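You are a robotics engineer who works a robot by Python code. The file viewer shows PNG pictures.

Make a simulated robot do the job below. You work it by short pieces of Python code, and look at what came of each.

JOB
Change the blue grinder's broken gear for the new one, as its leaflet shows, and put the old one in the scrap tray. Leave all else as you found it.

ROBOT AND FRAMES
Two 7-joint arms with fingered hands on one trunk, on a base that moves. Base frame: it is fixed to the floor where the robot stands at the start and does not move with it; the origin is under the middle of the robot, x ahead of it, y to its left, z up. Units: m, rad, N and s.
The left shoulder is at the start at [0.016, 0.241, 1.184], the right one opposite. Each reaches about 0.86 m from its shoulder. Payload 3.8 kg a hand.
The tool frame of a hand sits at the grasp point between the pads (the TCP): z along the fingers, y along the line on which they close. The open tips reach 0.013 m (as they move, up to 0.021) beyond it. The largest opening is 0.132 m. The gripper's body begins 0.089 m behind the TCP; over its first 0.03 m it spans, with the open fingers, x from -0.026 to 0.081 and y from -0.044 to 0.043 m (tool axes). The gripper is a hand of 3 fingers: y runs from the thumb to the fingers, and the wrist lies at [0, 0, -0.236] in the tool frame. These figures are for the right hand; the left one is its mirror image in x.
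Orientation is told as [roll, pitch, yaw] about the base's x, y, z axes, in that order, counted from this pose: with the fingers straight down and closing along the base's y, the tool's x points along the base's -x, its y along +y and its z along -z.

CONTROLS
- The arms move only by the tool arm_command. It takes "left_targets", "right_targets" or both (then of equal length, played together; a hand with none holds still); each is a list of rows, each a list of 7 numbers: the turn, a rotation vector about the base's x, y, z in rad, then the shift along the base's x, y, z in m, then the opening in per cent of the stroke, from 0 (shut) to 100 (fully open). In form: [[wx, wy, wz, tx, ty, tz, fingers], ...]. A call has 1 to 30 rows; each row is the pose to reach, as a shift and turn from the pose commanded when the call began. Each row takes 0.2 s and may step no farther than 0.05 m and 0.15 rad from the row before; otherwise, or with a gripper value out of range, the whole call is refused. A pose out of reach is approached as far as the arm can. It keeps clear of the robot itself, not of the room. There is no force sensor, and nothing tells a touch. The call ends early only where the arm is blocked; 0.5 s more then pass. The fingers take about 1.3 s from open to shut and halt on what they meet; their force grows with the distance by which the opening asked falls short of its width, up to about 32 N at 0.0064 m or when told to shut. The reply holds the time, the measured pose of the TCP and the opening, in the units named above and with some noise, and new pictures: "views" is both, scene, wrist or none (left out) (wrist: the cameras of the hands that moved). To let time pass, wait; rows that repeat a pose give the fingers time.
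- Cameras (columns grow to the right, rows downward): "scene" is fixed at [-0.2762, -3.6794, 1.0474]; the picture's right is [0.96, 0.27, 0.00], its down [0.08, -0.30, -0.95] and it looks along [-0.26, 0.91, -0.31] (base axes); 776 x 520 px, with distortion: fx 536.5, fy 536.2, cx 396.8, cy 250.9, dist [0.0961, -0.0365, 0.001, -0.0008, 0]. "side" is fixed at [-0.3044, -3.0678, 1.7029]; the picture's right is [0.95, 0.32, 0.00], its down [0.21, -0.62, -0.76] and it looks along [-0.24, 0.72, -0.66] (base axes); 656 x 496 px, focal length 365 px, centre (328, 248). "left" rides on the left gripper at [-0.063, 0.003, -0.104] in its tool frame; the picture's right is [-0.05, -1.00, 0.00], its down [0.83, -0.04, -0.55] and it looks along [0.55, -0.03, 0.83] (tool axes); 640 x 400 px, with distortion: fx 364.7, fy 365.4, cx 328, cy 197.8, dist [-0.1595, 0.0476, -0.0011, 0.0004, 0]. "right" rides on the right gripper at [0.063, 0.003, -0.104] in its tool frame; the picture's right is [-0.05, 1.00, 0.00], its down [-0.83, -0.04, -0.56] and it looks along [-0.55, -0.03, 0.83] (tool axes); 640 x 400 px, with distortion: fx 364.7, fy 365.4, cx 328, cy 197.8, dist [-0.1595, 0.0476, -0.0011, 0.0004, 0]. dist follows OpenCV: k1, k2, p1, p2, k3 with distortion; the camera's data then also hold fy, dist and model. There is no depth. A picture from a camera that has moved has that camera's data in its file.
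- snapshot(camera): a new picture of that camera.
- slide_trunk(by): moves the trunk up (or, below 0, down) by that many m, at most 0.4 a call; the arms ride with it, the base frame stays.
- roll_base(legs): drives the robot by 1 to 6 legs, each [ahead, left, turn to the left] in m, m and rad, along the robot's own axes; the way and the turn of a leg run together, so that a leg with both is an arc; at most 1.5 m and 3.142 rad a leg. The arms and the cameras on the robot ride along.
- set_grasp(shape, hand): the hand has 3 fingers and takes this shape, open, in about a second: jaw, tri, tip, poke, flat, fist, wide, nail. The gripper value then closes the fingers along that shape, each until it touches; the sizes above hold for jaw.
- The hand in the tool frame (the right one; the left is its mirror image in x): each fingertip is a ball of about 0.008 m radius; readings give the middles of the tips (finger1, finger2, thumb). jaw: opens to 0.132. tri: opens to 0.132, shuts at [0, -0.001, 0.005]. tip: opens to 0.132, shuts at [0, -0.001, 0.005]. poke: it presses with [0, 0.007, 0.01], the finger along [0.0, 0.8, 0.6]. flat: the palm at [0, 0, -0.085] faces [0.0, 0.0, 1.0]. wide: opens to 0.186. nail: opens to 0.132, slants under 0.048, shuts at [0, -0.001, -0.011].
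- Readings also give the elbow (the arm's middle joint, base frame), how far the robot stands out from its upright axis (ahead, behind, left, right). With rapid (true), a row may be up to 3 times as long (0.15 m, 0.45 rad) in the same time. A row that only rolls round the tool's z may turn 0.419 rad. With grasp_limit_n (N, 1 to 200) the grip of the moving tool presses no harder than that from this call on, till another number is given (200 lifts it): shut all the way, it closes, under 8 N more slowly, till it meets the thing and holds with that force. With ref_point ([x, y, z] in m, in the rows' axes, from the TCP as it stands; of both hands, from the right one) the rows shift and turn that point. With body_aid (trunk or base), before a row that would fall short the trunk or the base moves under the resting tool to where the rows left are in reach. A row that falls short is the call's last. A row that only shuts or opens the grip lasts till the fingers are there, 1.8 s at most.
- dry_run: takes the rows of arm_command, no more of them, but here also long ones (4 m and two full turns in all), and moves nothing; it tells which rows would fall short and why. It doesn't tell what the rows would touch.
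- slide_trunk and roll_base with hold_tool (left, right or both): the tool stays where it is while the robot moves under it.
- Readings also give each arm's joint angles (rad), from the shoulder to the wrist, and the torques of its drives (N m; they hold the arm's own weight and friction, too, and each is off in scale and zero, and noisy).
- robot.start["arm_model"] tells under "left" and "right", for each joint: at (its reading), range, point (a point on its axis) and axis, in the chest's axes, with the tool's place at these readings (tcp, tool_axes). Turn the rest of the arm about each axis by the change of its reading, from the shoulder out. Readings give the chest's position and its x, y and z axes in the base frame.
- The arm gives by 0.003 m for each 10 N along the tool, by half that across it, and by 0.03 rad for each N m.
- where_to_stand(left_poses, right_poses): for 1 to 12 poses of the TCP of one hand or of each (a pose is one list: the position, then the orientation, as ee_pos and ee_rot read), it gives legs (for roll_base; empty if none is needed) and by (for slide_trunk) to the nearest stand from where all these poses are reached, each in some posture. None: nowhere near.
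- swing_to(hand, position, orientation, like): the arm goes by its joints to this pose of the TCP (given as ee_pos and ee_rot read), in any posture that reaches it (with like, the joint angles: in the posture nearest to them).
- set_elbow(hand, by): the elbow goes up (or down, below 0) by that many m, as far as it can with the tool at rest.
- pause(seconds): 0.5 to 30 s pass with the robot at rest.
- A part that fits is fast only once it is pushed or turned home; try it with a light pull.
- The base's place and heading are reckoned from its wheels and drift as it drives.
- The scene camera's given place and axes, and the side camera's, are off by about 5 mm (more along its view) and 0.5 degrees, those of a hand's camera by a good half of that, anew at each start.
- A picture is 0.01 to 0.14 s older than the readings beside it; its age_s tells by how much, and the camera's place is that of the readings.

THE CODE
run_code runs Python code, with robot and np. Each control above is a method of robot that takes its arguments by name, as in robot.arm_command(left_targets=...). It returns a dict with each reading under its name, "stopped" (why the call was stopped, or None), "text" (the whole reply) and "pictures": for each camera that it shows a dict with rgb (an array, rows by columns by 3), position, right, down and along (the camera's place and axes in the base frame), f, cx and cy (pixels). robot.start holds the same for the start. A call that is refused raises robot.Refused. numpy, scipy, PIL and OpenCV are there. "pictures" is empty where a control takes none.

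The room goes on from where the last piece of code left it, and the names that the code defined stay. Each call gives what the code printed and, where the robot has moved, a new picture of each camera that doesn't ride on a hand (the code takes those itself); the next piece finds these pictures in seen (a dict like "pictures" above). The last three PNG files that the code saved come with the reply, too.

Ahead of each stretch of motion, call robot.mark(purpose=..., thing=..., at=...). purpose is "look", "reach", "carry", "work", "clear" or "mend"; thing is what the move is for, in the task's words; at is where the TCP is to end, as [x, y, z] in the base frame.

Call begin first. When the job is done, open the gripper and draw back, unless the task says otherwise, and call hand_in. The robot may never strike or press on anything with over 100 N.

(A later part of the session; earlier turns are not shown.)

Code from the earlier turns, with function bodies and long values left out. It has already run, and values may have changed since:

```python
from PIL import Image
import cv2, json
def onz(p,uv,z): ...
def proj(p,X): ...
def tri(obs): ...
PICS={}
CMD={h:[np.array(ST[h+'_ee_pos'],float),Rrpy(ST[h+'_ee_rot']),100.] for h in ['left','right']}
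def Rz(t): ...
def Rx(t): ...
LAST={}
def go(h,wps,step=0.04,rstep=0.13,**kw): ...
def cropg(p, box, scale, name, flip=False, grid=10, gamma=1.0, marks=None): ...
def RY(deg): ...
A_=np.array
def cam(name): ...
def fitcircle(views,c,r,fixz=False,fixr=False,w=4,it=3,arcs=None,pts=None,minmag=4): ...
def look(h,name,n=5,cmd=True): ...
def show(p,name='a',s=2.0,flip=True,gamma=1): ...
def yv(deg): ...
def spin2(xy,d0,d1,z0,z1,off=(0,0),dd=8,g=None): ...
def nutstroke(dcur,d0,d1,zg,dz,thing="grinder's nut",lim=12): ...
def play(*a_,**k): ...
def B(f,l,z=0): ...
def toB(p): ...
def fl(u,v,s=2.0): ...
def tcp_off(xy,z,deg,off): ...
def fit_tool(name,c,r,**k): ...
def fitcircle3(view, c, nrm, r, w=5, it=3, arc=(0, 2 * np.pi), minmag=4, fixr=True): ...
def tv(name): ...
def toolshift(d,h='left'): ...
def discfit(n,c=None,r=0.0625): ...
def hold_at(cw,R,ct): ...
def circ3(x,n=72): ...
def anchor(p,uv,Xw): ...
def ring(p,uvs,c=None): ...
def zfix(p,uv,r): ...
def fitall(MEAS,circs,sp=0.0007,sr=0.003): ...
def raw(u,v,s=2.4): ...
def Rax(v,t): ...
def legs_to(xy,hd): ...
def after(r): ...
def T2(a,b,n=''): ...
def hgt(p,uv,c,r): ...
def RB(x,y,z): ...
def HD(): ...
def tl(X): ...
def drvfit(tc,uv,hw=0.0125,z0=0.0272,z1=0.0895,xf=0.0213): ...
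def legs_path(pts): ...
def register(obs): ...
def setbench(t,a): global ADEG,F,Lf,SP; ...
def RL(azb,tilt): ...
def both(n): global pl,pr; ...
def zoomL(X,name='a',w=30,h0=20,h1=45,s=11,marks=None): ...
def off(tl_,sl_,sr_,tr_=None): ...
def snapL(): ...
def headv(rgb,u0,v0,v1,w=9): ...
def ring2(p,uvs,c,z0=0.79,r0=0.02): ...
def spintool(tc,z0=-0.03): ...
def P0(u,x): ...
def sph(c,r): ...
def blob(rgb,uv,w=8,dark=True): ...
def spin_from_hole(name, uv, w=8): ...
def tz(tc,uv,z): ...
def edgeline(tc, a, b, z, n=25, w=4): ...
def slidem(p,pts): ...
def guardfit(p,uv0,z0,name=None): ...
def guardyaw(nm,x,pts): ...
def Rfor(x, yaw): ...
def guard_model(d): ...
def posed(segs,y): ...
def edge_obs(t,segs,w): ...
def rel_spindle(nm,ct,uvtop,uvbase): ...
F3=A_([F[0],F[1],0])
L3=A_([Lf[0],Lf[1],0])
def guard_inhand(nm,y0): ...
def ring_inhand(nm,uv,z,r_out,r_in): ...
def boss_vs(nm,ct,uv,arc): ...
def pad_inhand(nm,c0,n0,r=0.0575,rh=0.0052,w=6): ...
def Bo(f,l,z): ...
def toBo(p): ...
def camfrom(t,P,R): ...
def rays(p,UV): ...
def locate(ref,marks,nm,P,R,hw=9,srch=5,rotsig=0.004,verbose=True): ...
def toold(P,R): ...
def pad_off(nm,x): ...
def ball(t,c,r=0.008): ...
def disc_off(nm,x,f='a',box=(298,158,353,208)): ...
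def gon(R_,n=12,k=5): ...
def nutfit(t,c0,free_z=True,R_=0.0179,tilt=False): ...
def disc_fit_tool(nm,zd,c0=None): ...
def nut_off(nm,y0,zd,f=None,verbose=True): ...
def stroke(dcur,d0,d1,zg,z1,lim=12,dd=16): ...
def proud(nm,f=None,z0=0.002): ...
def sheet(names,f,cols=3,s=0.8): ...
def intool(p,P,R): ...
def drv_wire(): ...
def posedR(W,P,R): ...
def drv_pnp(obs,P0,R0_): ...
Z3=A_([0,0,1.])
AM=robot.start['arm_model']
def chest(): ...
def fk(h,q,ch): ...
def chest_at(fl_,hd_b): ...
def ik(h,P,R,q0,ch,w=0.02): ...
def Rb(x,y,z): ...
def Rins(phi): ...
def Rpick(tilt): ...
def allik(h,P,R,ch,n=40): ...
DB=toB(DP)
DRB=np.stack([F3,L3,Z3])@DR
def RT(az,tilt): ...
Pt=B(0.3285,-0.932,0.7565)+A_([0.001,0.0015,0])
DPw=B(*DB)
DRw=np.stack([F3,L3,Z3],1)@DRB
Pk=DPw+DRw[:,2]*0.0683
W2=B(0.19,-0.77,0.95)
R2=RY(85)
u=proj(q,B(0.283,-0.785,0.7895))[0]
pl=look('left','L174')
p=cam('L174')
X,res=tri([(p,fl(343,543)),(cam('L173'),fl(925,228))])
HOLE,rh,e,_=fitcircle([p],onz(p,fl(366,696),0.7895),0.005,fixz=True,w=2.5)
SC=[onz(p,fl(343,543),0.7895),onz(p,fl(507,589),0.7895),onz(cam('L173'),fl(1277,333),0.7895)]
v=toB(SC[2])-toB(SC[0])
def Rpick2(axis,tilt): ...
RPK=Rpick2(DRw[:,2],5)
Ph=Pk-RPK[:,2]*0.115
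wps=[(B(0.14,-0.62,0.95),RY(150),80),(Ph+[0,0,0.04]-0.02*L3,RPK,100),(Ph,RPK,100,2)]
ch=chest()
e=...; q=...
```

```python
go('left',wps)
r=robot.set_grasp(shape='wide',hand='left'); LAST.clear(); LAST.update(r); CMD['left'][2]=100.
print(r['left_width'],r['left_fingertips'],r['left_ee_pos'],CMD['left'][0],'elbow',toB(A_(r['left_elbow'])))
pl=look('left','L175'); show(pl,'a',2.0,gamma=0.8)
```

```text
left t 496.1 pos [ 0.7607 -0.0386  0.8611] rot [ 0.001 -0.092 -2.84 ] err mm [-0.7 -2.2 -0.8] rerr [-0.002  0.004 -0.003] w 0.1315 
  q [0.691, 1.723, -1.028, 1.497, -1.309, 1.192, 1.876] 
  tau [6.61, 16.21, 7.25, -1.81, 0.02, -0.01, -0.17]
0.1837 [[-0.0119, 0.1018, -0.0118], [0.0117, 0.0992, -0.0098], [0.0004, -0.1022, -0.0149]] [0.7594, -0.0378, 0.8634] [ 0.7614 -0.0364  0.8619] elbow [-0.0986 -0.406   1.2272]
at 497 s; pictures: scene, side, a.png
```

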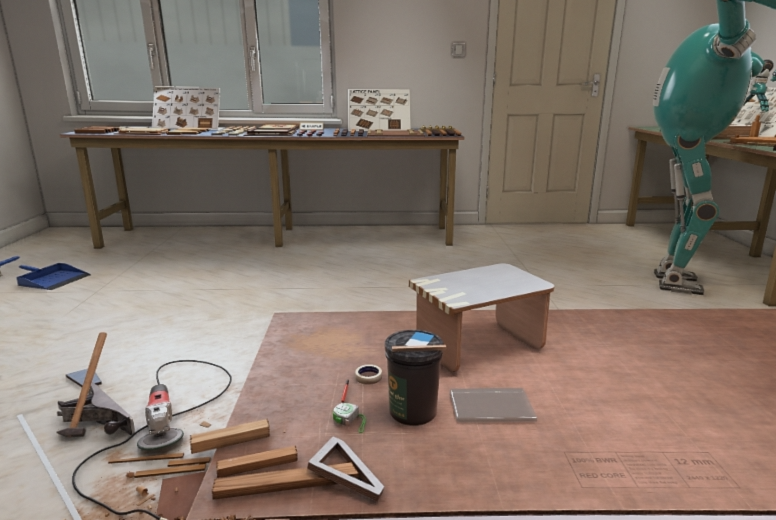

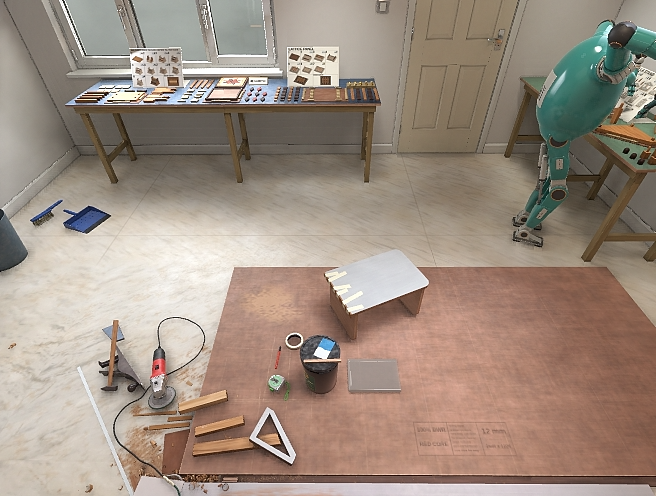

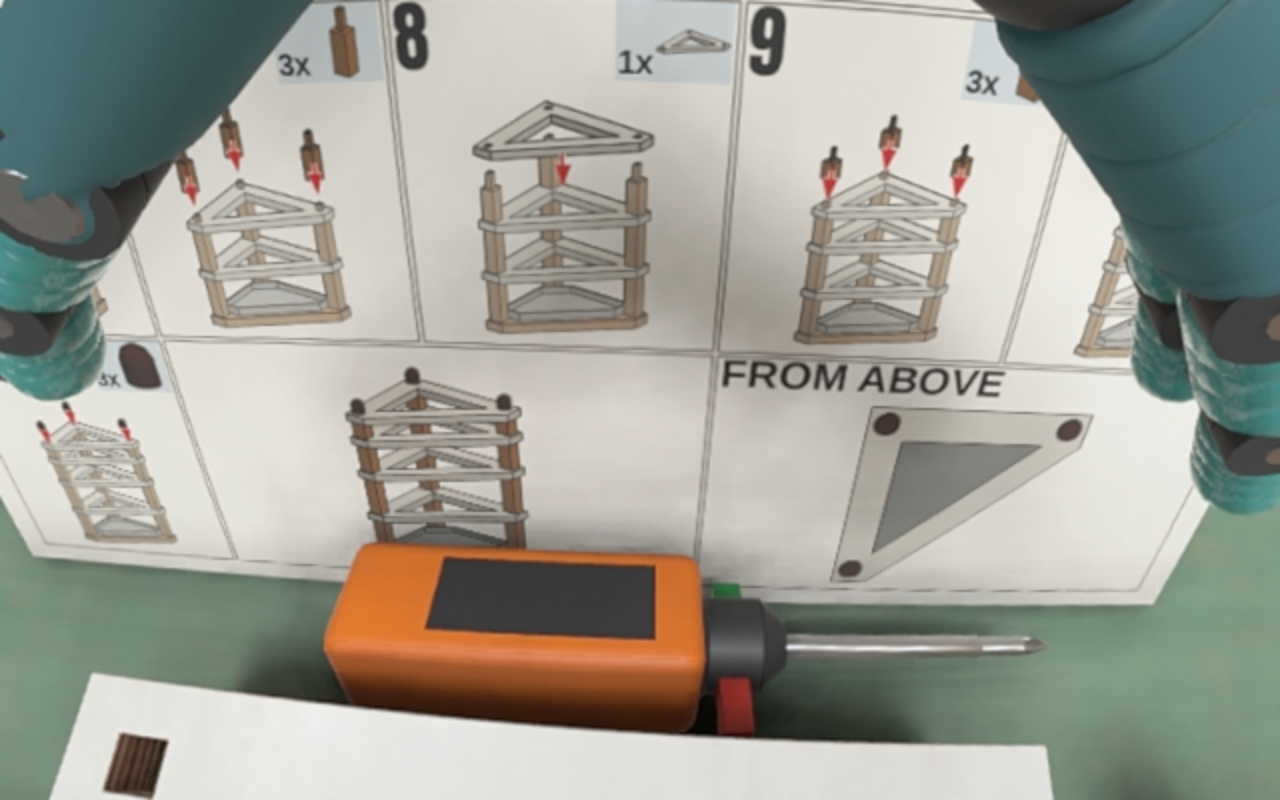

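```python
p=cam('L175')
a,b=onz(p,fl(92,673),0.7917),onz(p,fl(1046,745),0.7917); print('frame back corners',toB(a),toB(b),np.linalg.norm(a-b))
def dobs(p,pl_,ax,tip=None):
    o=[(p,(0.02,-0.013,0.032),fl(*pl_[0])),(p,(0.02,0.013,0.032),fl(*pl_[1])),(p,(0.02,-0.013,0.0966),fl(*pl_[2])),(p,(0.02,0.013,0.0966),fl(*pl_[3]))]
    o=[x for x in o]+[(p,('axis',0.14,0.16),fl(*ax[0])),(p,('axis',0.17,0.2),fl(*ax[1]))]
    if tip: o.append((p,(0,0,0.224),fl(*tip)))
    return o
P1,R1=drv_pnp(dobs(p,[(443,557),(428,628),(655,567),(655,639)],[(795,645),(975,645)],(1047,646)),DPw,DRw)
print('top end',toB(P1),'cone',toB(P1+R1[:,2]*0.138),'tip',toB(P1+R1[:,2]*0.224)); print(np.round(np.stack([F3,L3,Z3])@R1,3))
cropg(p,(100,15,490,140),4,'a',flip=True,gamma=0.8,marks=[proj(p,w) for w in posedR(drv_wire(),P1,R1)],grid=20)
for s_,u in(('plate TG',(443,557)),('cone end',(786,645)),('tip',(1047,646))): print(s_,toB(onz(p,fl(*u),0.7472)))
```

```text
frame back corners [ 0.0995 -0.3204  0.7917] [ 0.1028 -0.5618  0.7917] 0.241351175404657
res [-1.2 -0.2  1.3  0.1 -0.3  0.1 -0.1 -0.2  0.1 -0.4  0.2  0.5]
top end [ 0.1283 -0.3685  0.7454] cone [ 0.1335 -0.5064  0.7453] tip [ 0.1368 -0.5924  0.7452]
[[ 0.403 -0.914  0.038]
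 [ 0.014 -0.035 -0.999]
 [ 0.915  0.403 -0.001]]
plate TG [ 0.1526 -0.3959  0.7472]
cone end [ 0.133  -0.5061  0.7472]
tip [ 0.136  -0.5913  0.7472]
at 497 s; pictures: a.png
```

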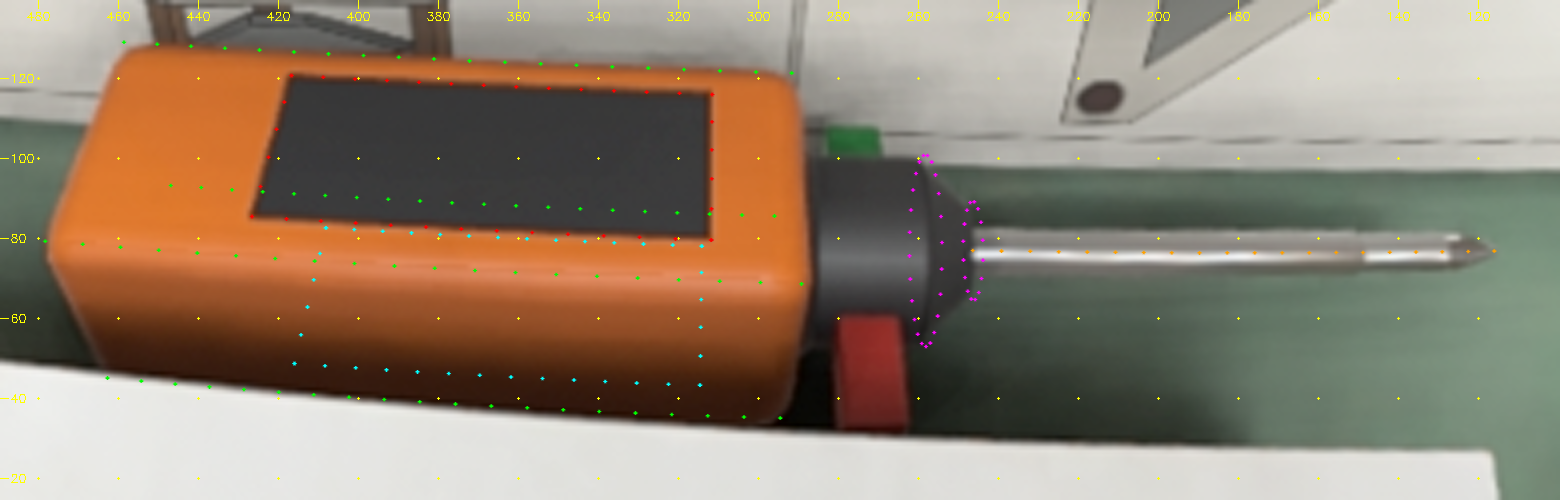

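```python
DT=B(0.128,-0.3688,0.7465); DCn=B(0.133,-0.5063,0.7465); DAX=(DCn-DT)/np.linalg.norm(DCn-DT)
RPK=Rpick2(DAX,5); Pk=DT+DAX*0.0683+RPK[:,2]*0.001; print(toB(Pk))
go('left',[(Pk-RPK[:,2]*0.07,RPK,92,2),(Pk-RPK[:,2]*0.022,RPK,86,3)])
print(LAST['left_fingertips'])
pl=look('left','L176'); show(pl,'a',2.0,gamma=0.8)
```

```text
[ 0.1304 -0.4371  0.7455]
left t 498.5 pos [ 0.7385 -0.0252  0.7677] rot [ 0.002 -0.09  -2.833] err mm [-2.  -1.9  0.3] rerr [-0.003  0.002  0.   ] w 0.1613 
  q [0.574, 1.588, -1.087, 1.382, -1.346, 1.016, 1.826] 
  tau [6.63, 15.93, 6.16, -1.65, -0.01, 0.0, -0.17]
[[-0.0121, 0.0886, -0.0044], [0.0117, 0.0866, -0.0027], [-0.0001, -0.0884, -0.0039]]
at 498 s; pictures: scene, side, a.png
```

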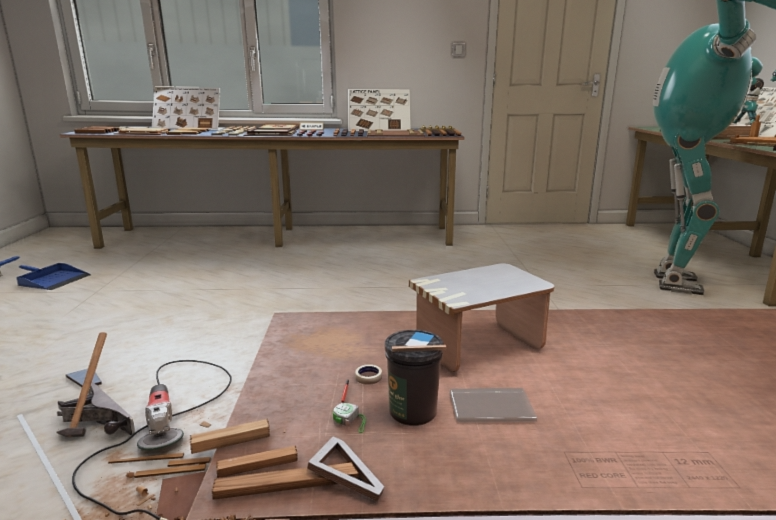

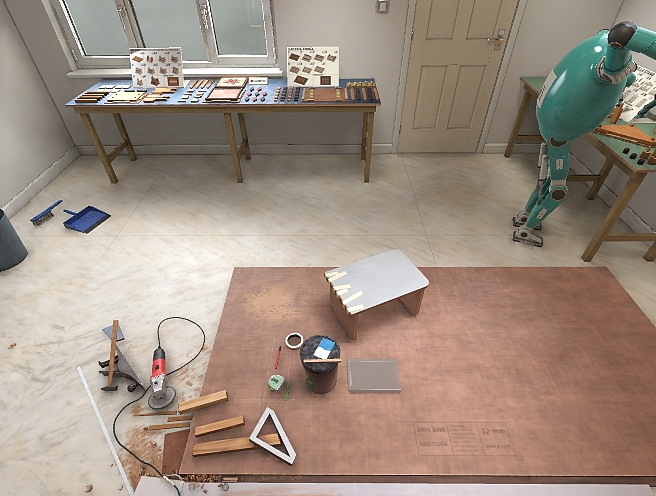

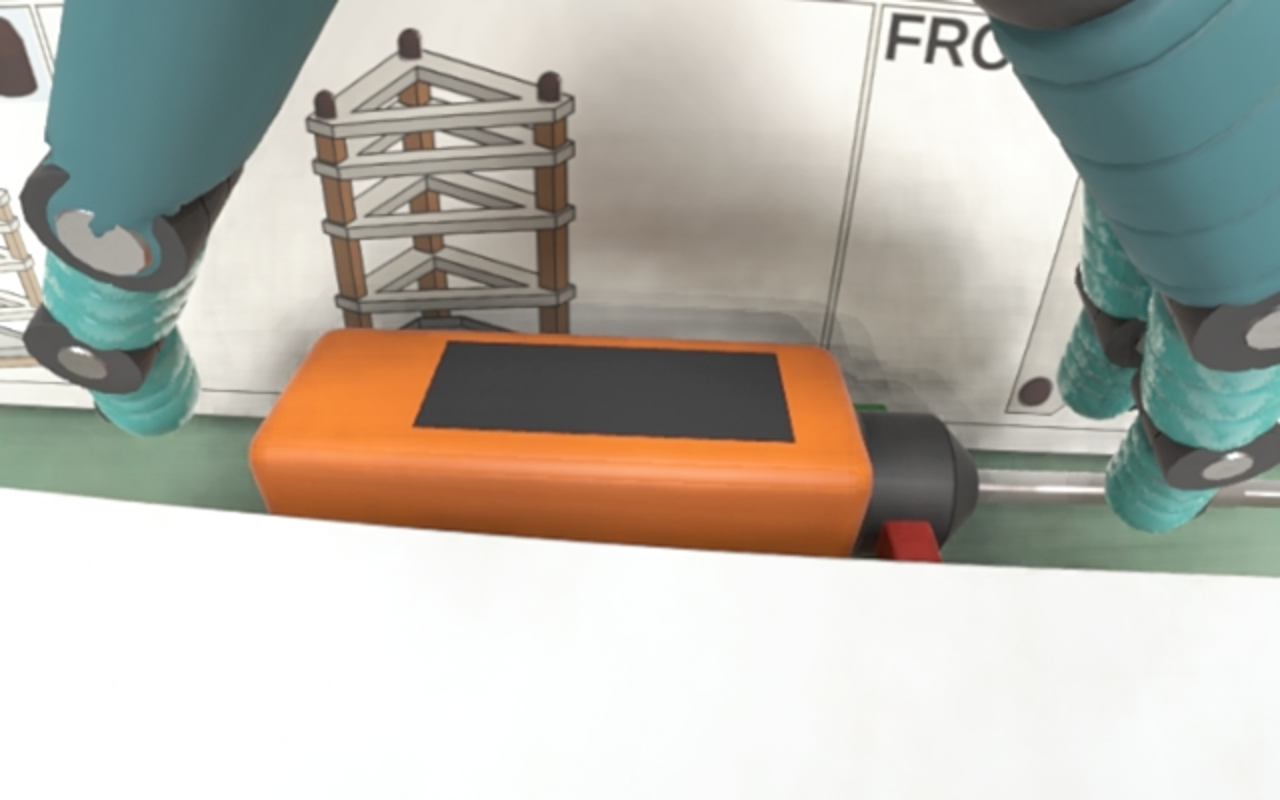

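```python
def drv_tool(nm,pl_,ax,P0,R0_,f=None):
    t=tv(nm); P,R=drv_pnp(dobs(t,pl_,ax),P0,R0_)
    print(nm,'top',np.round(P*1000,1),'cone',np.round((P+R[:,2]*0.138)*1000,1),'tip',np.round((P+R[:,2]*0.224)*1000,1),'red dir',np.round(R[:,1],3))
    if f: cropg(t,(0,60,640,300),2.4,f,flip=True,gamma=0.8,marks=[proj(t,w) for w in posedR(drv_wire(),P,R)],grid=40)
    return P,R
Pc,Rcm=PICS['L176']['tool']
Pt_,Rt_=drv_tool('L176',[(447,341),(414,426),(776,353),(794,442)],[(990,488),(1095,491)],Rcm.T@(DT-Pc),Rcm.T@R1,'a')
print('world',toB(Pc+Rcm@Pt_),toB(Pc+Rcm@(Pt_+Rt_[:,2]*0.138)),'fused-cmd',Pc-CMD['left'][0])
X,res=tri([(cam('L176'),fl(794,442)),(cam('L175'),fl(655,639))]); print(toB(X),res,'model',toB(Pc+Rcm@(Pt_+Rt_@A_([0.02,0.013,0.0966]))))
X,res=tri([(cam('L176'),fl(414,426)),(cam('L175'),fl(428,628))]); print(toB(X),res,'model',toB(Pc+Rcm@(Pt_+Rt_@A_([0.02,0.013,0.032]))))
```

```text
res [-0.6  0.1  0.9  0.8 -0.1 -1.6 -0.2 -0.8  1.   0.6]
L176 top [  1.8 -69.1  20. ] cone [ 1.2 68.9 21.1] tip [  0.9 154.9  21.7] red dir [-0.949 -0.001 -0.316]
world [ 0.1286 -0.3689  0.7477] [ 0.1329 -0.5068  0.7469] fused-cmd [-0.0009 -0.0012  0.0005]
[ 0.1276 -0.4653  0.7715] [array([0.5, 0.3]), array([-0.3, -0.2])] model [ 0.1277 -0.4657  0.7706]
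[ 0.1251 -0.4019  0.7715] [array([-0.7,  0. ]), array([ 0.4, -0.1])] model [ 0.1256 -0.4011  0.771 ]
at 498 s; pictures: a.png
```

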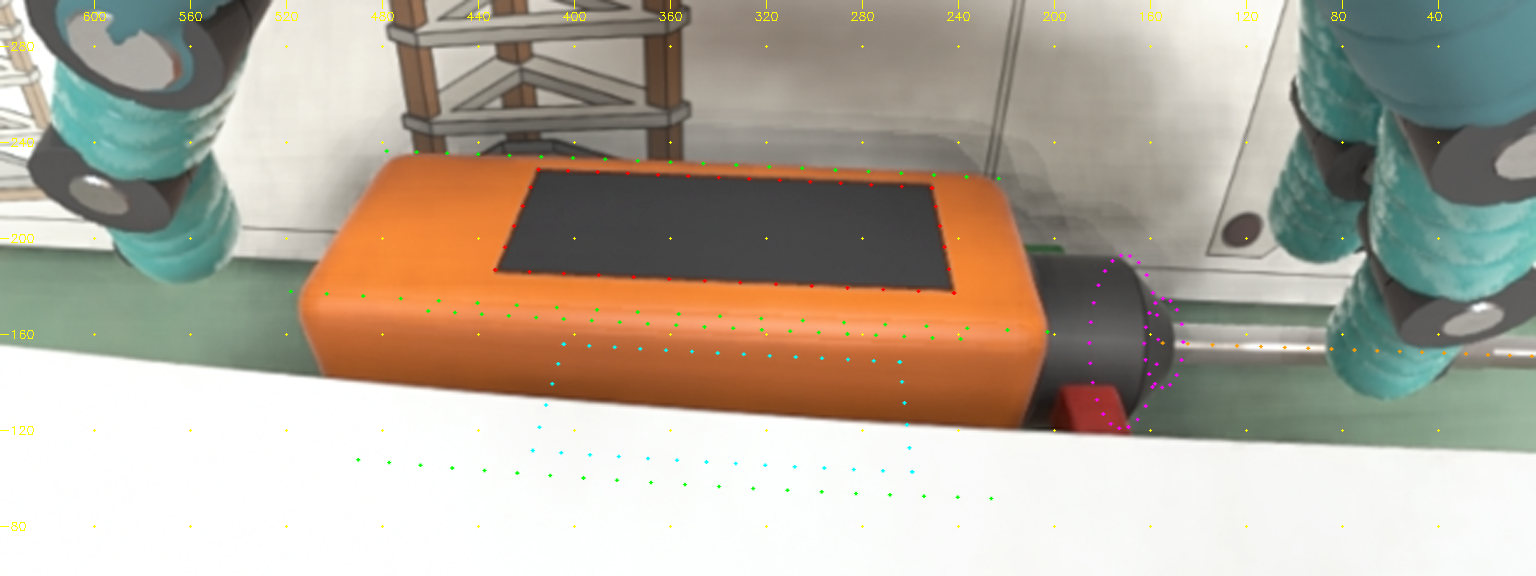

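```python
P2=toolshift([0.001,0,0.0228])
go('left',[(P2,None,83,4)]); print(LAST['left_fingertips'])
e=A_(LAST['left_ee_pos'])-CMD['left'][0]; assert abs(e[2])<0.004 and LAST['stopped'] is None
pl=look('left','L177',cmd=False); show(pl,'a',2.0,gamma=0.8)
go('left',[(None,None,0,1),(None,None,0,3)],grasp_limit_n=26); print(LAST['left_fingertips'])
pl=look('left','L178',cmd=False); show(pl,'b',2.0,gamma=0.8)
```

```text
left t 499.8 pos [ 0.7394 -0.0242  0.7435] rot [ 0.002 -0.09  -2.833] err mm [-0.1 -0.6 -1.1] rerr [-0.003  0.002  0.   ] w 0.1581 
  q [0.562, 1.536, -1.098, 1.335, -1.363, 0.99, 1.815] 
  tau [6.68, 17.2, 5.77, -1.43, 0.0, 0.02, -0.15]
[[-0.012, 0.0839, -0.0011], [0.0123, 0.0837, -0.0022], [0.0002, -0.0857, -0.003]]
left t 501.5 pos [ 0.7385 -0.0245  0.745 ] rot [ 0.001 -0.088 -2.83 ] err mm [-1.  -0.9  0.4] rerr [-0.001  0.     0.003] w 0.1282 
  q [0.562, 1.538, -1.098, 1.337, -1.365, 0.99, 1.817] 
  tau [6.78, 15.44, 4.97, -0.61, 0.21, 0.13, -0.14]
[[-0.0118, 0.0711, 0.0064], [0.0125, 0.0709, 0.006], [0.0004, -0.077, 0.0021]]
at 501 s; pictures: scene, side, a.png, b.png
```

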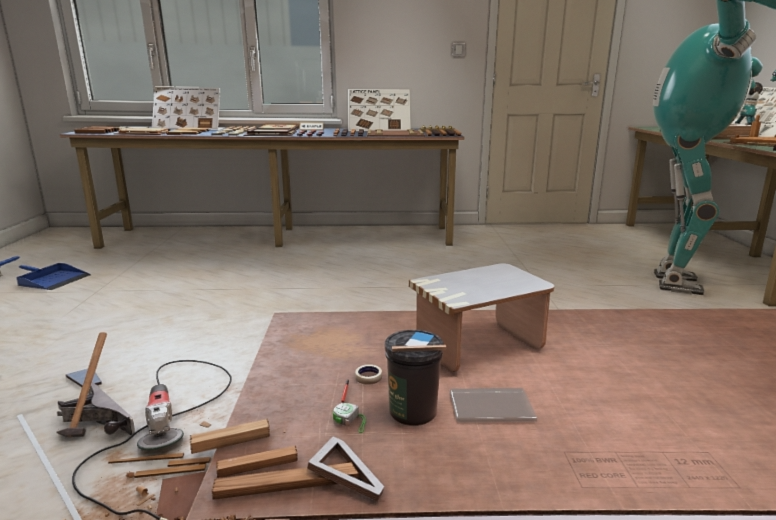

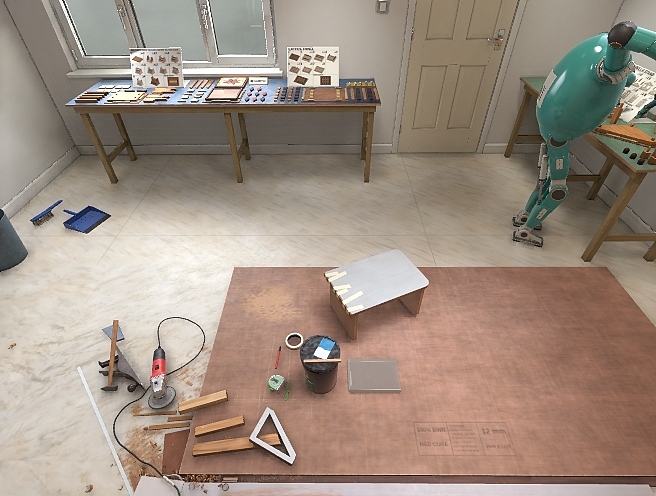

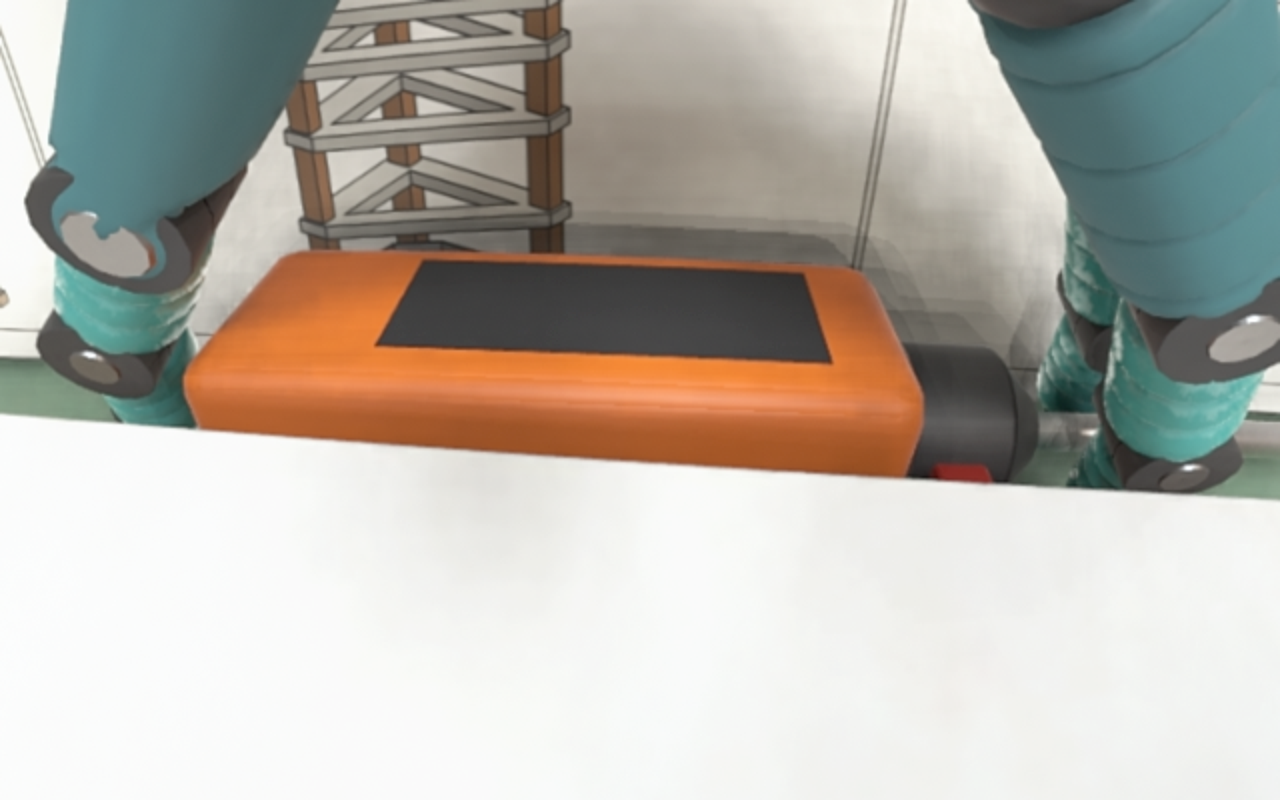

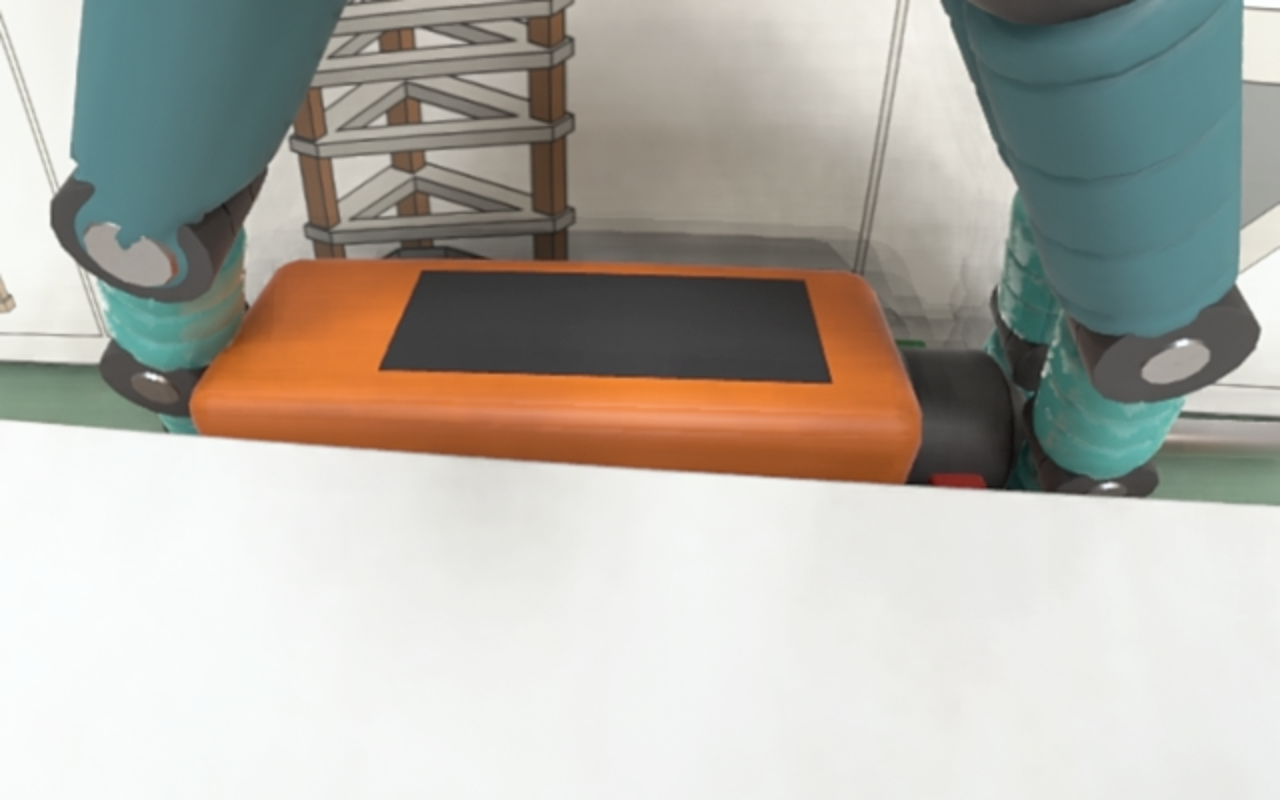

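```python
def Rright(az,pitch):
    a,t=np.radians(az),np.radians(pitch); z=A_([np.cos(a)*np.cos(t),np.sin(a)*np.cos(t),-np.sin(t)]); y=A_([np.sin(a),-np.cos(a),0]); return Rb(np.cross(y,z),y,z)
ch=chest(); PH=B(0.125,-0.585,0.955); RH=Rpick2(DAX,0)
qh,e,er=ik('left',PH,RH,LAST['left_joint angles'],ch); print('left hold',np.round(qh,2),e,[np.round(toB(x),3) for x in fk('left',qh,ch)[2][3:6:2]])
RRp=Rright(30,15); TH=A_([0,-0.075,0.004]); knob=PH+RH@A_([-0.0385,0.051,-0.010])
Ppush=knob-RRp@TH; Ppre=Ppush-RRp[:,2]*0.08; print(toB(Ppush),toB(Ppre))
q0=A_(LAST['right_joint angles'])
sol=allik('right',Ppre,RRp,ch,60)
for m,q,el in sol[:14]: print(round(m,2),np.round(q,2),np.round(el,2),'dist',round(np.abs(q-q0).max(),2))
```

```text
left hold [ 0.83  1.81 -0.87  1.95 -1.39  1.32  2.36] 0.00016866183702307394 [array([-0.107, -0.41 ,  1.261]), array([ 0.125, -0.585,  1.191])]
[ 0.1225 -0.7042  0.966 ] [ 0.0556 -0.7429  0.9867]
0.32 [ 1.03 -0.   -1.3   1.86 -0.23 -1.15  2.68] [-0.17 -1.15  0.98] dist 4.76
0.26 [ 0.69 -0.14 -1.11  1.85 -0.29 -1.05  2.26] [-0.25 -1.1   0.92] dist 4.33
0.24 [ 2.32 -0.16 -2.05  1.85  0.17 -1.21 -2.08] [-0.13 -1.01  1.31] dist 2.63
0.23 [ 2.35 -0.17 -2.07  1.85  0.18 -1.21 -2.04] [-0.14 -1.    1.31] dist 2.65
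0.23 [ 1.11  0.02 -1.34  1.86 -0.21 -1.17  2.77] [-0.16 -1.15  1.  ] dist 4.85
0.2 [ 0.57 -0.2  -1.05  1.85 -0.3  -1.01  2.1 ] [-0.28 -1.08  0.9 ] dist 4.18
0.14 [ 0.46 -0.26 -1.01  1.84 -0.3  -0.97  1.96] [-0.3  -1.06  0.89] dist 4.03
0.14 [ 0.46 -0.26 -1.01  1.84 -0.3  -0.97  1.95] [-0.3  -1.06  0.89] dist 4.03
0.1 [ 1.22  0.04 -1.4   1.86 -0.19 -1.2   2.9 ] [-0.14 -1.16  1.03] dist 4.97
0.09 [ 2.61 -0.31 -2.17  1.84  0.25 -1.14 -1.73] [-0.19 -0.94  1.33] dist 2.79
0.08 [ 0.35 -0.32 -0.97  1.84 -0.3  -0.94  1.82] [-0.33 -1.04  0.89] dist 3.89
0.05 [ 0.3  -0.35 -0.96  1.84 -0.29 -0.92  1.75] [-0.34 -1.02  0.89] dist 3.82
0.05 [ 1.26  0.05 -1.43  1.86 -0.17 -1.21  2.95] [-0.13 -1.16  1.04] dist 5.03
0.05 [ 1.59  0.06 -1.63  1.86 -0.08 -1.25 -2.95] [-0.1  -1.14  1.13] dist 2.42
at 501 s; pictures: none, as the robot has not moved
```

```python
def hand_spheres(h,yt=0.075):
    S=[]; sx=1 if h=='right' else -1
    def chain(x,sg):
        pts=[(x,sg*yt,0.004),(x,sg*(yt+0.004),-0.019),(x,sg*(0.045+0.33*yt),-0.05),(x,sg*0.032,-0.092)]; rr=[0.008,0.011,0.015,0.015]
        for i in range(3):
            for t in np.linspace(0,1,4): S.append(np.r_[A_(pts[i])*(1-t)+A_(pts[i+1])*t,rr[i]*(1-t)+rr[i+1]*t])
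    chain(0,-1); chain(0.012,1); chain(-0.012,1)
    for y in(-0.02,0,0.02):
        for z in(-0.113,-0.135): S.append((0,y,z,0.028))
    for y in(-0.015,0.015):
        for x in(0.04,0.062): S.append((sx*x,y,-0.107,0.021))
    for z in(-0.17,-0.205,-0.236): S.append((0,0,z,0.043))
    return A_(S)
def driver_spheres():
    return A_([(0,y,0,0.024) for y in np.linspace(-0.05,0.022,6)]+[(0,y,0,0.0145) for y in(0.045,0.055)]+[(0,y,0,0.004) for y in np.linspace(0.07,0.155,14)])
def place(S,P,R): return np.c_[S[:,:3]@R.T+P,S[:,3]]
def gap(A,Bb): return (np.linalg.norm(A[:,None,:3]-Bb[None,:,:3],axis=2)-A[:,None,3]-Bb[None,:,3]).min()
res=[]
for lpos,lyaw in(((0.14,-0.62,1.0),0),((0.15,-0.66,1.0),0),((0.14,-0.60,1.0),15)):
    PH=B(*lpos); RH=Rz(np.radians(lyaw))@Rpick2(DAX,0); qh,e,er=ik('left',PH,RH,LAST['left_joint angles'],ch)
    SL=np.vstack([place(hand_spheres('left',0.074),PH,RH),place(driver_spheres(),PH,RH)]); knob=PH+RH@A_([-0.0295,0.051,-0.006])
    for az in(35,50,65):
        for pitch in(5,25):
            for roll in(-135,-90,-45,0,45,90,135,180):
                R=Rright(az,pitch)@Rz(np.radians(roll)); P=knob-R@TH; SR=place(hand_spheres('right'),P,R); g=gap(SR[2:],SL)
                if g<0.006: continue
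                best=None
                for s0 in([1.0,0.1,-1.2,1.6,1.5,-0.5,0],[1.0,0.1,-1.2,1.6,0,-0.8,1.5],[1.0,0.1,-1.2,1.6,0,-0.8,-1.5],[1.4,0.3,-1.4,1.5,2.2,0.6,-0.5]):
                    q,e,er=ik('right',P,R,s0,ch); rg=A_(AM['right']['range']); m=np.min(np.minimum(q-rg[:,0],rg[:,1]-q))
                    if e<1 and er<0.01 and(best is None or m>best[0]): best=(m,q)
                if best: res.append((best[0],g,lpos,lyaw,round(qh[6],2),az,pitch,roll,np.round(best[1],2),round((SR[:,2]-SR[:,3]).min(),3),np.round(toB(fk('right',best[1],ch)[2][3]),2)))
for r_ in sorted(res,key=lambda t:-min(t[0],0.45)-10*min(t[1],0.014))[:22]: print(round(r_[0],2),round(r_[1],3),*r_[2:])
```

```text
0.46 0.016 (0.14, -0.62, 1.0) 0 2.43 35 25 45 [ 1.7   0.05 -1.64  1.58  0.19 -0.85 -2.25] 0.894 [-0.09 -1.13  1.17]
0.5 0.014 (0.14, -0.62, 1.0) 0 2.43 50 5 0 [ 1.7   0.1  -1.76  1.37 -0.72 -0.54 -2.27] 0.978 [-0.09 -1.15  1.17]
0.52 0.018 (0.15, -0.66, 1.0) 0 2.53 35 5 0 [ 1.75  0.15 -1.83  1.59 -0.37 -0.91 -2.49] 0.978 [-0.09 -1.16  1.19]
0.51 0.017 (0.15, -0.66, 1.0) 0 2.53 35 5 45 [ 1.37  0.11 -1.61  1.51 -0.53 -0.81 -2.04] 0.88 [-0.12 -1.17  1.07]
0.51 0.017 (0.15, -0.66, 1.0) 0 2.53 35 25 0 [ 2.16  0.11 -2.    1.59  0.15 -0.62 -2.41] 0.987 [-0.11 -1.1   1.3 ]
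0.57 0.016 (0.15, -0.66, 1.0) 0 2.53 35 25 45 [ 1.7   0.17 -1.67  1.65  0.16 -0.81 -2.22] 0.894 [-0.09 -1.16  1.18]
0.61 0.014 (0.15, -0.66, 1.0) 0 2.53 50 5 0 [ 1.65  0.2  -1.73  1.41 -0.82 -0.49 -2.24] 0.978 [-0.1  -1.18  1.16]
0.53 0.014 (0.15, -0.66, 1.0) 0 2.53 50 5 -45 [ 1.22  0.12 -1.09  1.51  0.25 -0.38  1.57] 0.994 [-0.13 -1.18  1.04]
0.45 0.014 (0.14, -0.62, 1.0) 0 2.43 50 25 0 [ 2.11  0.05 -1.99  1.37 -0.27 -0.31 -2.17] 0.987 [-0.1  -1.09  1.28]
0.56 0.014 (0.15, -0.66, 1.0) 0 2.53 50 25 0 [ 2.06  0.16 -1.98  1.42 -0.36 -0.28 -2.17] 0.987 [-0.1  -1.13  1.28]
0.44 0.016 (0.14, -0.6, 1.0) 15 2.63 50 25 45 [ 1.85  0.04 -1.81  1.36  0.02 -0.37 -1.98] 0.894 [-0.09 -1.11  1.21]
0.45 0.013 (0.14, -0.62, 1.0) 0 2.43 50 5 45 [ 1.33  0.05 -1.51  1.32 -0.76 -0.4  -1.91] 0.88 [-0.12 -1.15  1.06]
0.55 0.013 (0.15, -0.66, 1.0) 0 2.53 50 5 45 [ 1.28  0.15 -1.45  1.37 -0.79 -0.32 -1.94] 0.88 [-0.13 -1.19  1.05]
0.44 0.018 (0.14, -0.6, 1.0) 15 2.63 50 5 0 [ 1.69  0.04 -1.75  1.25 -0.76 -0.49 -2.22] 0.978 [-0.09 -1.13  1.16]
0.44 0.018 (0.14, -0.62, 1.0) 0 2.43 35 5 0 [ 1.78  0.04 -1.82  1.52 -0.31 -0.94 -2.5 ] 0.978 [-0.09 -1.12  1.18]
0.44 0.014 (0.15, -0.66, 1.0) 0 2.53 35 25 90 [ 1.33  0.04 -1.42  1.65  0.09 -0.97 -1.86] 0.862 [-0.12 -1.15  1.06]
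0.5 0.013 (0.14, -0.62, 1.0) 0 2.43 50 25 45 [ 1.83  0.1  -1.8   1.47  0.01 -0.42 -2.02] 0.894 [-0.09 -1.13  1.21]
0.61 0.013 (0.15, -0.66, 1.0) 0 2.53 50 25 45 [ 1.81  0.21 -1.81  1.52 -0.06 -0.38 -1.99] 0.894 [-0.09 -1.17  1.21]
0.44 0.013 (0.15, -0.66, 1.0) 0 2.53 50 25 -45 [ 1.4   0.04 -0.99  1.39  0.78 -0.74  1.17] 0.998 [-0.11 -1.15  1.09]
0.45 0.011 (0.15, -0.66, 1.0) 0 2.53 50 5 90 [ 1.03  0.05 -1.3   1.42 -0.51 -0.3  -1.76] 0.844 [-0.17 -1.16  0.98]
0.42 0.017 (0.14, -0.62, 1.0) 0 2.43 35 25 0 [ 2.18  0.02 -1.95  1.53  0.25 -0.64 -2.47] 0.987 [-0.11 -1.07  1.3 ]
0.42 0.014 (0.14, -0.6, 1.0) 15 2.63 65 5 -45 [ 1.55  0.02 -1.36  1.1   0.26  0.11  1.9 ] 0.994 [-0.1  -1.13  1.12]
at 501 s; pictures: none, as the robot has not moved
```

```python
for c in ['scene','side','left','right']:
    r=robot.snapshot(camera=c); p=r['pictures'][c]
    globals()['snap_'+c]=p
im=np.vstack([cv2.resize(snap_scene['rgb'],(1164,780),interpolation=cv2.INTER_CUBIC)]); Image.fromarray(im).save('a.png')
Image.fromarray(cv2.resize(snap_side['rgb'],(1312,992),interpolation=cv2.INTER_CUBIC)).save('b.png')
Image.fromarray(np.vstack([snap_left['rgb'][::-1,::-1],snap_right['rgb'][::-1,::-1]])).save('c.png')
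print(r['text'])
```

```text
taken
at 501 s; pictures: a.png, b.png, c.png
```

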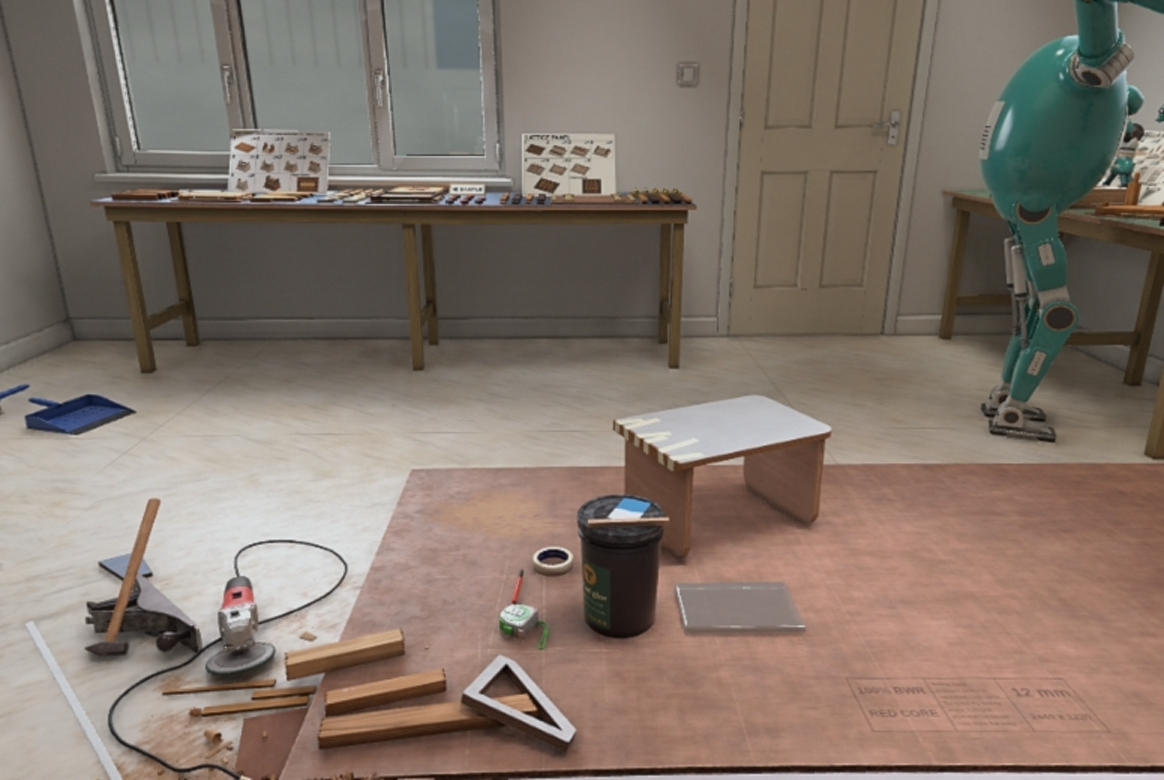

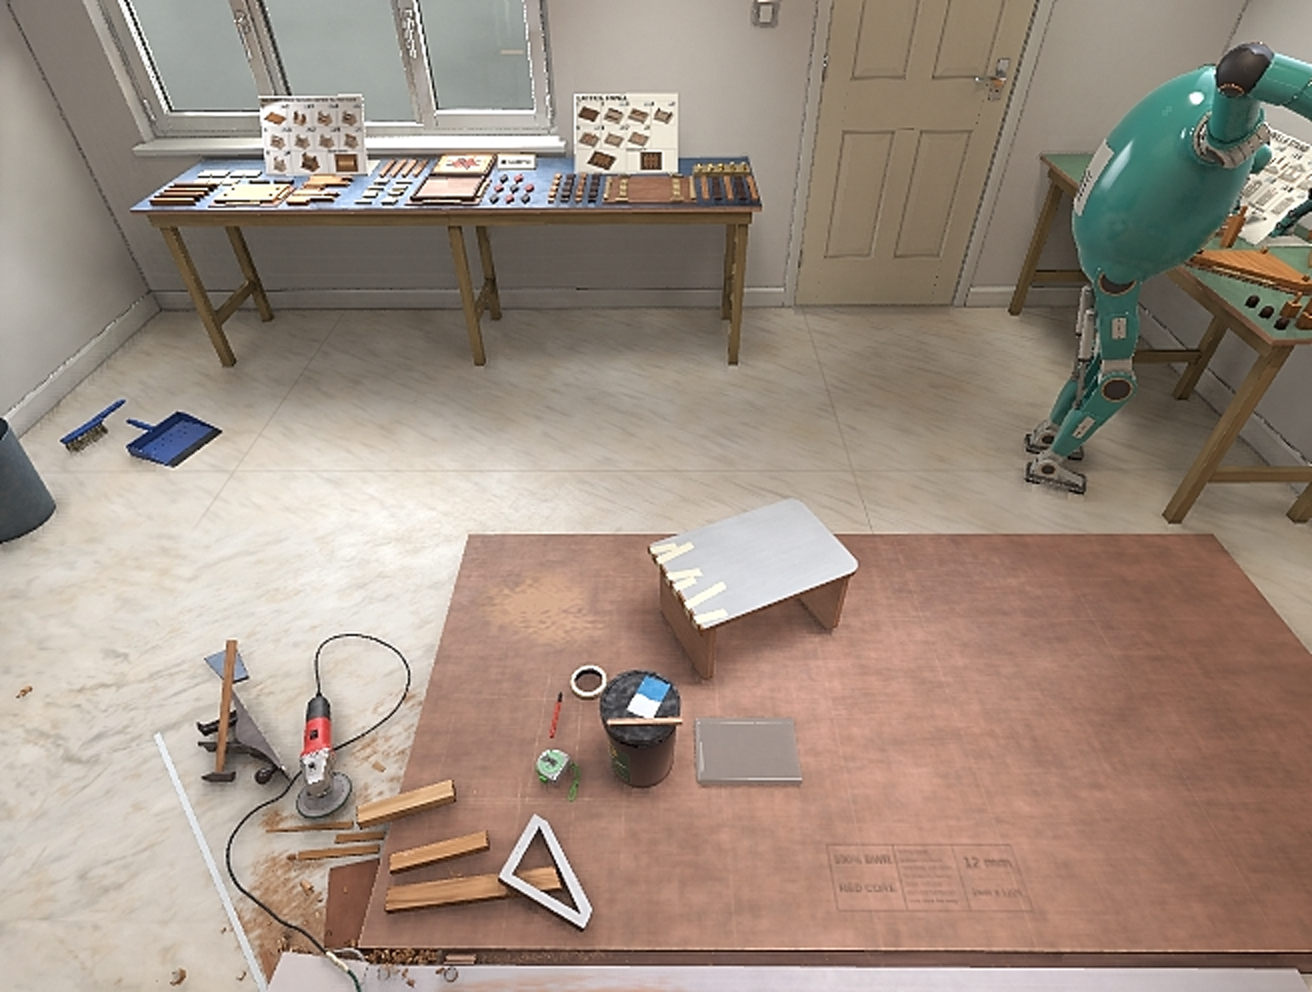

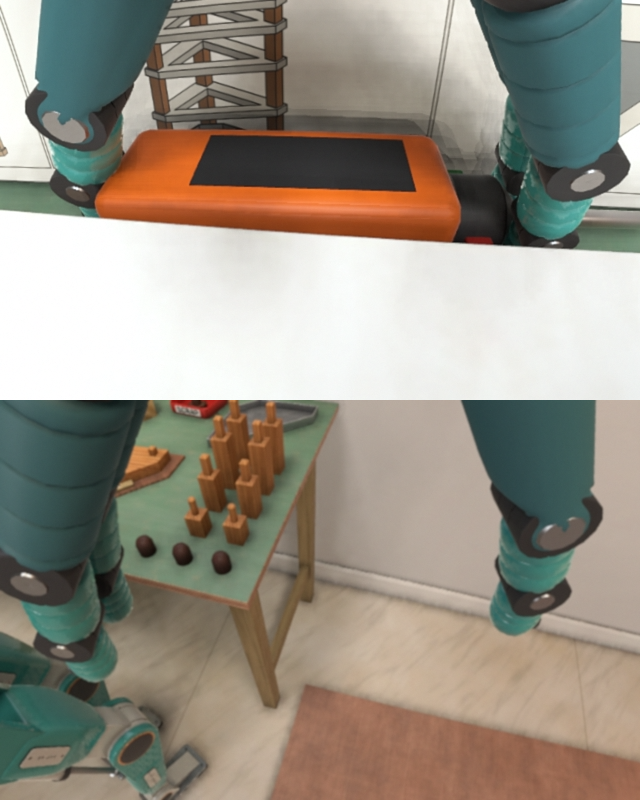

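```python
ch=chest()
TH=A_([0,-0.075,0.004])
PLh=B(0.15,-0.66,1.0); RLh=Rpick2(DAX,0)
qL0=A_(LAST['left_joint angles']); qR0=A_(LAST['right_joint angles'])
print('left now',toB(A_(LAST['left_ee_pos'])),LAST['left_width'],LAST['left_fingertips'])
qL,e,er=ik('left',PLh,RLh,qL0,ch); print('qL',np.round(qL,2),e,er)
ball=PLh+RLh@A_([-0.0295,0.051,-0.006]); RRp=Rright(50,5)
PRp=ball-RRp@TH
kd=RLh@A_([np.cos(0.24),0,np.sin(0.24)])  # push direction
print('push dir bench',np.round([kd@F3,kd@L3,kd[2]],3),'ball',toB(ball),'TCP',toB(PRp))
PRpre=PRp-0.06*F3-0.05*L3*1.0
qRp,e,er=ik('right',PRp,RRp,[1.65,0.2,-1.73,1.41,-0.82,-0.49,-2.24],ch); print('qRp',np.round(qRp,2),e,er)
qRq,e,er=ik('right',PRpre,RRp,qRp,ch); print('qRpre',np.round(qRq,2),e,er,toB(PRpre))
print(np.round(A_(AM['right']['range']),2).T)
print(np.round(A_(AM['left']['range']),2).T)
for t in np.linspace(0,1,11):
    q=qR0*(1-t)+qRq*t; P,R,pts=fk('right',q,ch); S=place(hand_spheres('right'),P,R)
    lo=S[np.argmin(S[:,2]-S[:,3])]
    print(round(t,1),'tcp',np.round(toB(P),3),'z',np.round([R[:,2]@F3,R[:,2]@L3,R[2,2]],2),'lowest',np.round(toB(lo[:3]),3),round(lo[3],3),'elbow',np.round(toB(pts[3]),2),'wrist',np.round(toB(pts[5]),2))
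```

```text
left now [ 0.1301 -0.4377  0.745 ] 0.1282 [[-0.0118, 0.0711, 0.0064], [0.0125, 0.0709, 0.006], [0.0004, -0.077, 0.0021]]
qL [ 1.1   1.6  -0.89  1.89 -1.43  1.56  2.53] 0.0001909915186237744 1.540431171273453e-06
push dir bench [ 0.971  0.035 -0.238] ball [ 0.1224 -0.712   1.006 ] TCP [ 0.1773 -0.7633  1.0063]
qRp [ 1.65  0.2  -1.73  1.41 -0.82 -0.49 -2.24] 1.806354189723212e-06 1.4699123575025513e-08
qRpre [ 1.66  0.4  -1.81  1.76 -0.76 -0.66 -2.35] 0.00010883746919043587 6.884709847711847e-07 [ 0.1173 -0.8133  1.0063]
[[-1.15 -0.4  -2.57  0.03 -2.86 -2.01 -3.  ]
 [ 2.97  2.57  2.57  2.51  2.86  2.01  3.  ]]
[[-1.15 -0.4  -2.57  0.03 -2.86 -2.01 -3.  ]
 [ 2.97  2.57  2.57  2.51  2.86  2.01  3.  ]]
0.0 tcp [-0.333 -1.404  1.042] z [ 0. -0. -1.] lowest [-0.368 -1.337  1.038] 0.008 elbow [-0.61 -1.33  1.37] wrist [-0.33 -1.4   1.28]
0.1 tcp [-0.278 -1.447  1.011] z [ 0.06 -0.13 -0.99] lowest [-0.307 -1.378  0.996] 0.008 elbow [-0.57 -1.38  1.34] wrist [-0.29 -1.42  1.24]
0.2 tcp [-0.208 -1.472  0.986] z [ 0.17 -0.24 -0.96] lowest [-0.25  -1.415  0.959] 0.008 elbow [-0.53 -1.42  1.31] wrist [-0.25 -1.41  1.21]
0.3 tcp [-0.124 -1.475  0.968] z [ 0.31 -0.32 -0.89] lowest [-0.177 -1.435  0.93 ] 0.008 elbow [-0.48 -1.44  1.28] wrist [-0.2  -1.4   1.18]
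0.4 tcp [-0.034 -1.451  0.96 ] z [ 0.48 -0.35 -0.8 ] lowest [-0.091 -1.433  0.912] 0.008 elbow [-0.42 -1.46  1.25] wrist [-0.15 -1.37  1.15]
0.5 tcp [ 0.053 -1.397  0.961] z [ 0.66 -0.31 -0.68] lowest [ 0.    -1.403  0.907] 0.008 elbow [-0.35 -1.45  1.23] wrist [-0.1  -1.33  1.12]
0.6 tcp [ 0.128 -1.313  0.971] z [ 0.82 -0.18 -0.54] lowest [ 0.088 -1.343  0.914] 0.008 elbow [-0.29 -1.44  1.21] wrist [-0.07 -1.27  1.1 ]
0.7 tcp [ 0.179 -1.203  0.986] z [ 0.92  0.01 -0.4 ] lowest [ 0.16  -1.252  0.931] 0.008 elbow [-0.23 -1.4   1.2 ] wrist [-0.04 -1.21  1.08]
0.8 tcp [ 0.197 -1.075  1.001] z [ 0.93  0.26 -0.26] lowest [ 0.205 -1.134  0.954] 0.008 elbow [-0.18 -1.36  1.19] wrist [-0.02 -1.14  1.06]
0.9 tcp [ 0.176 -0.94   1.009] z [ 0.84  0.52 -0.15] lowest [ 0.195 -1.014  0.98 ] 0.011 elbow [-0.14 -1.3   1.18] wrist [-0.02 -1.06  1.04]
1.0 tcp [ 0.117 -0.813  1.006] z [ 0.64  0.76 -0.09] lowest [ 0.008 -0.943  1.021] 0.043 elbow [-0.11 -1.24  1.18] wrist [-0.03 -0.99  1.03]
at 501 s; pictures: none, as the robot has not moved
```

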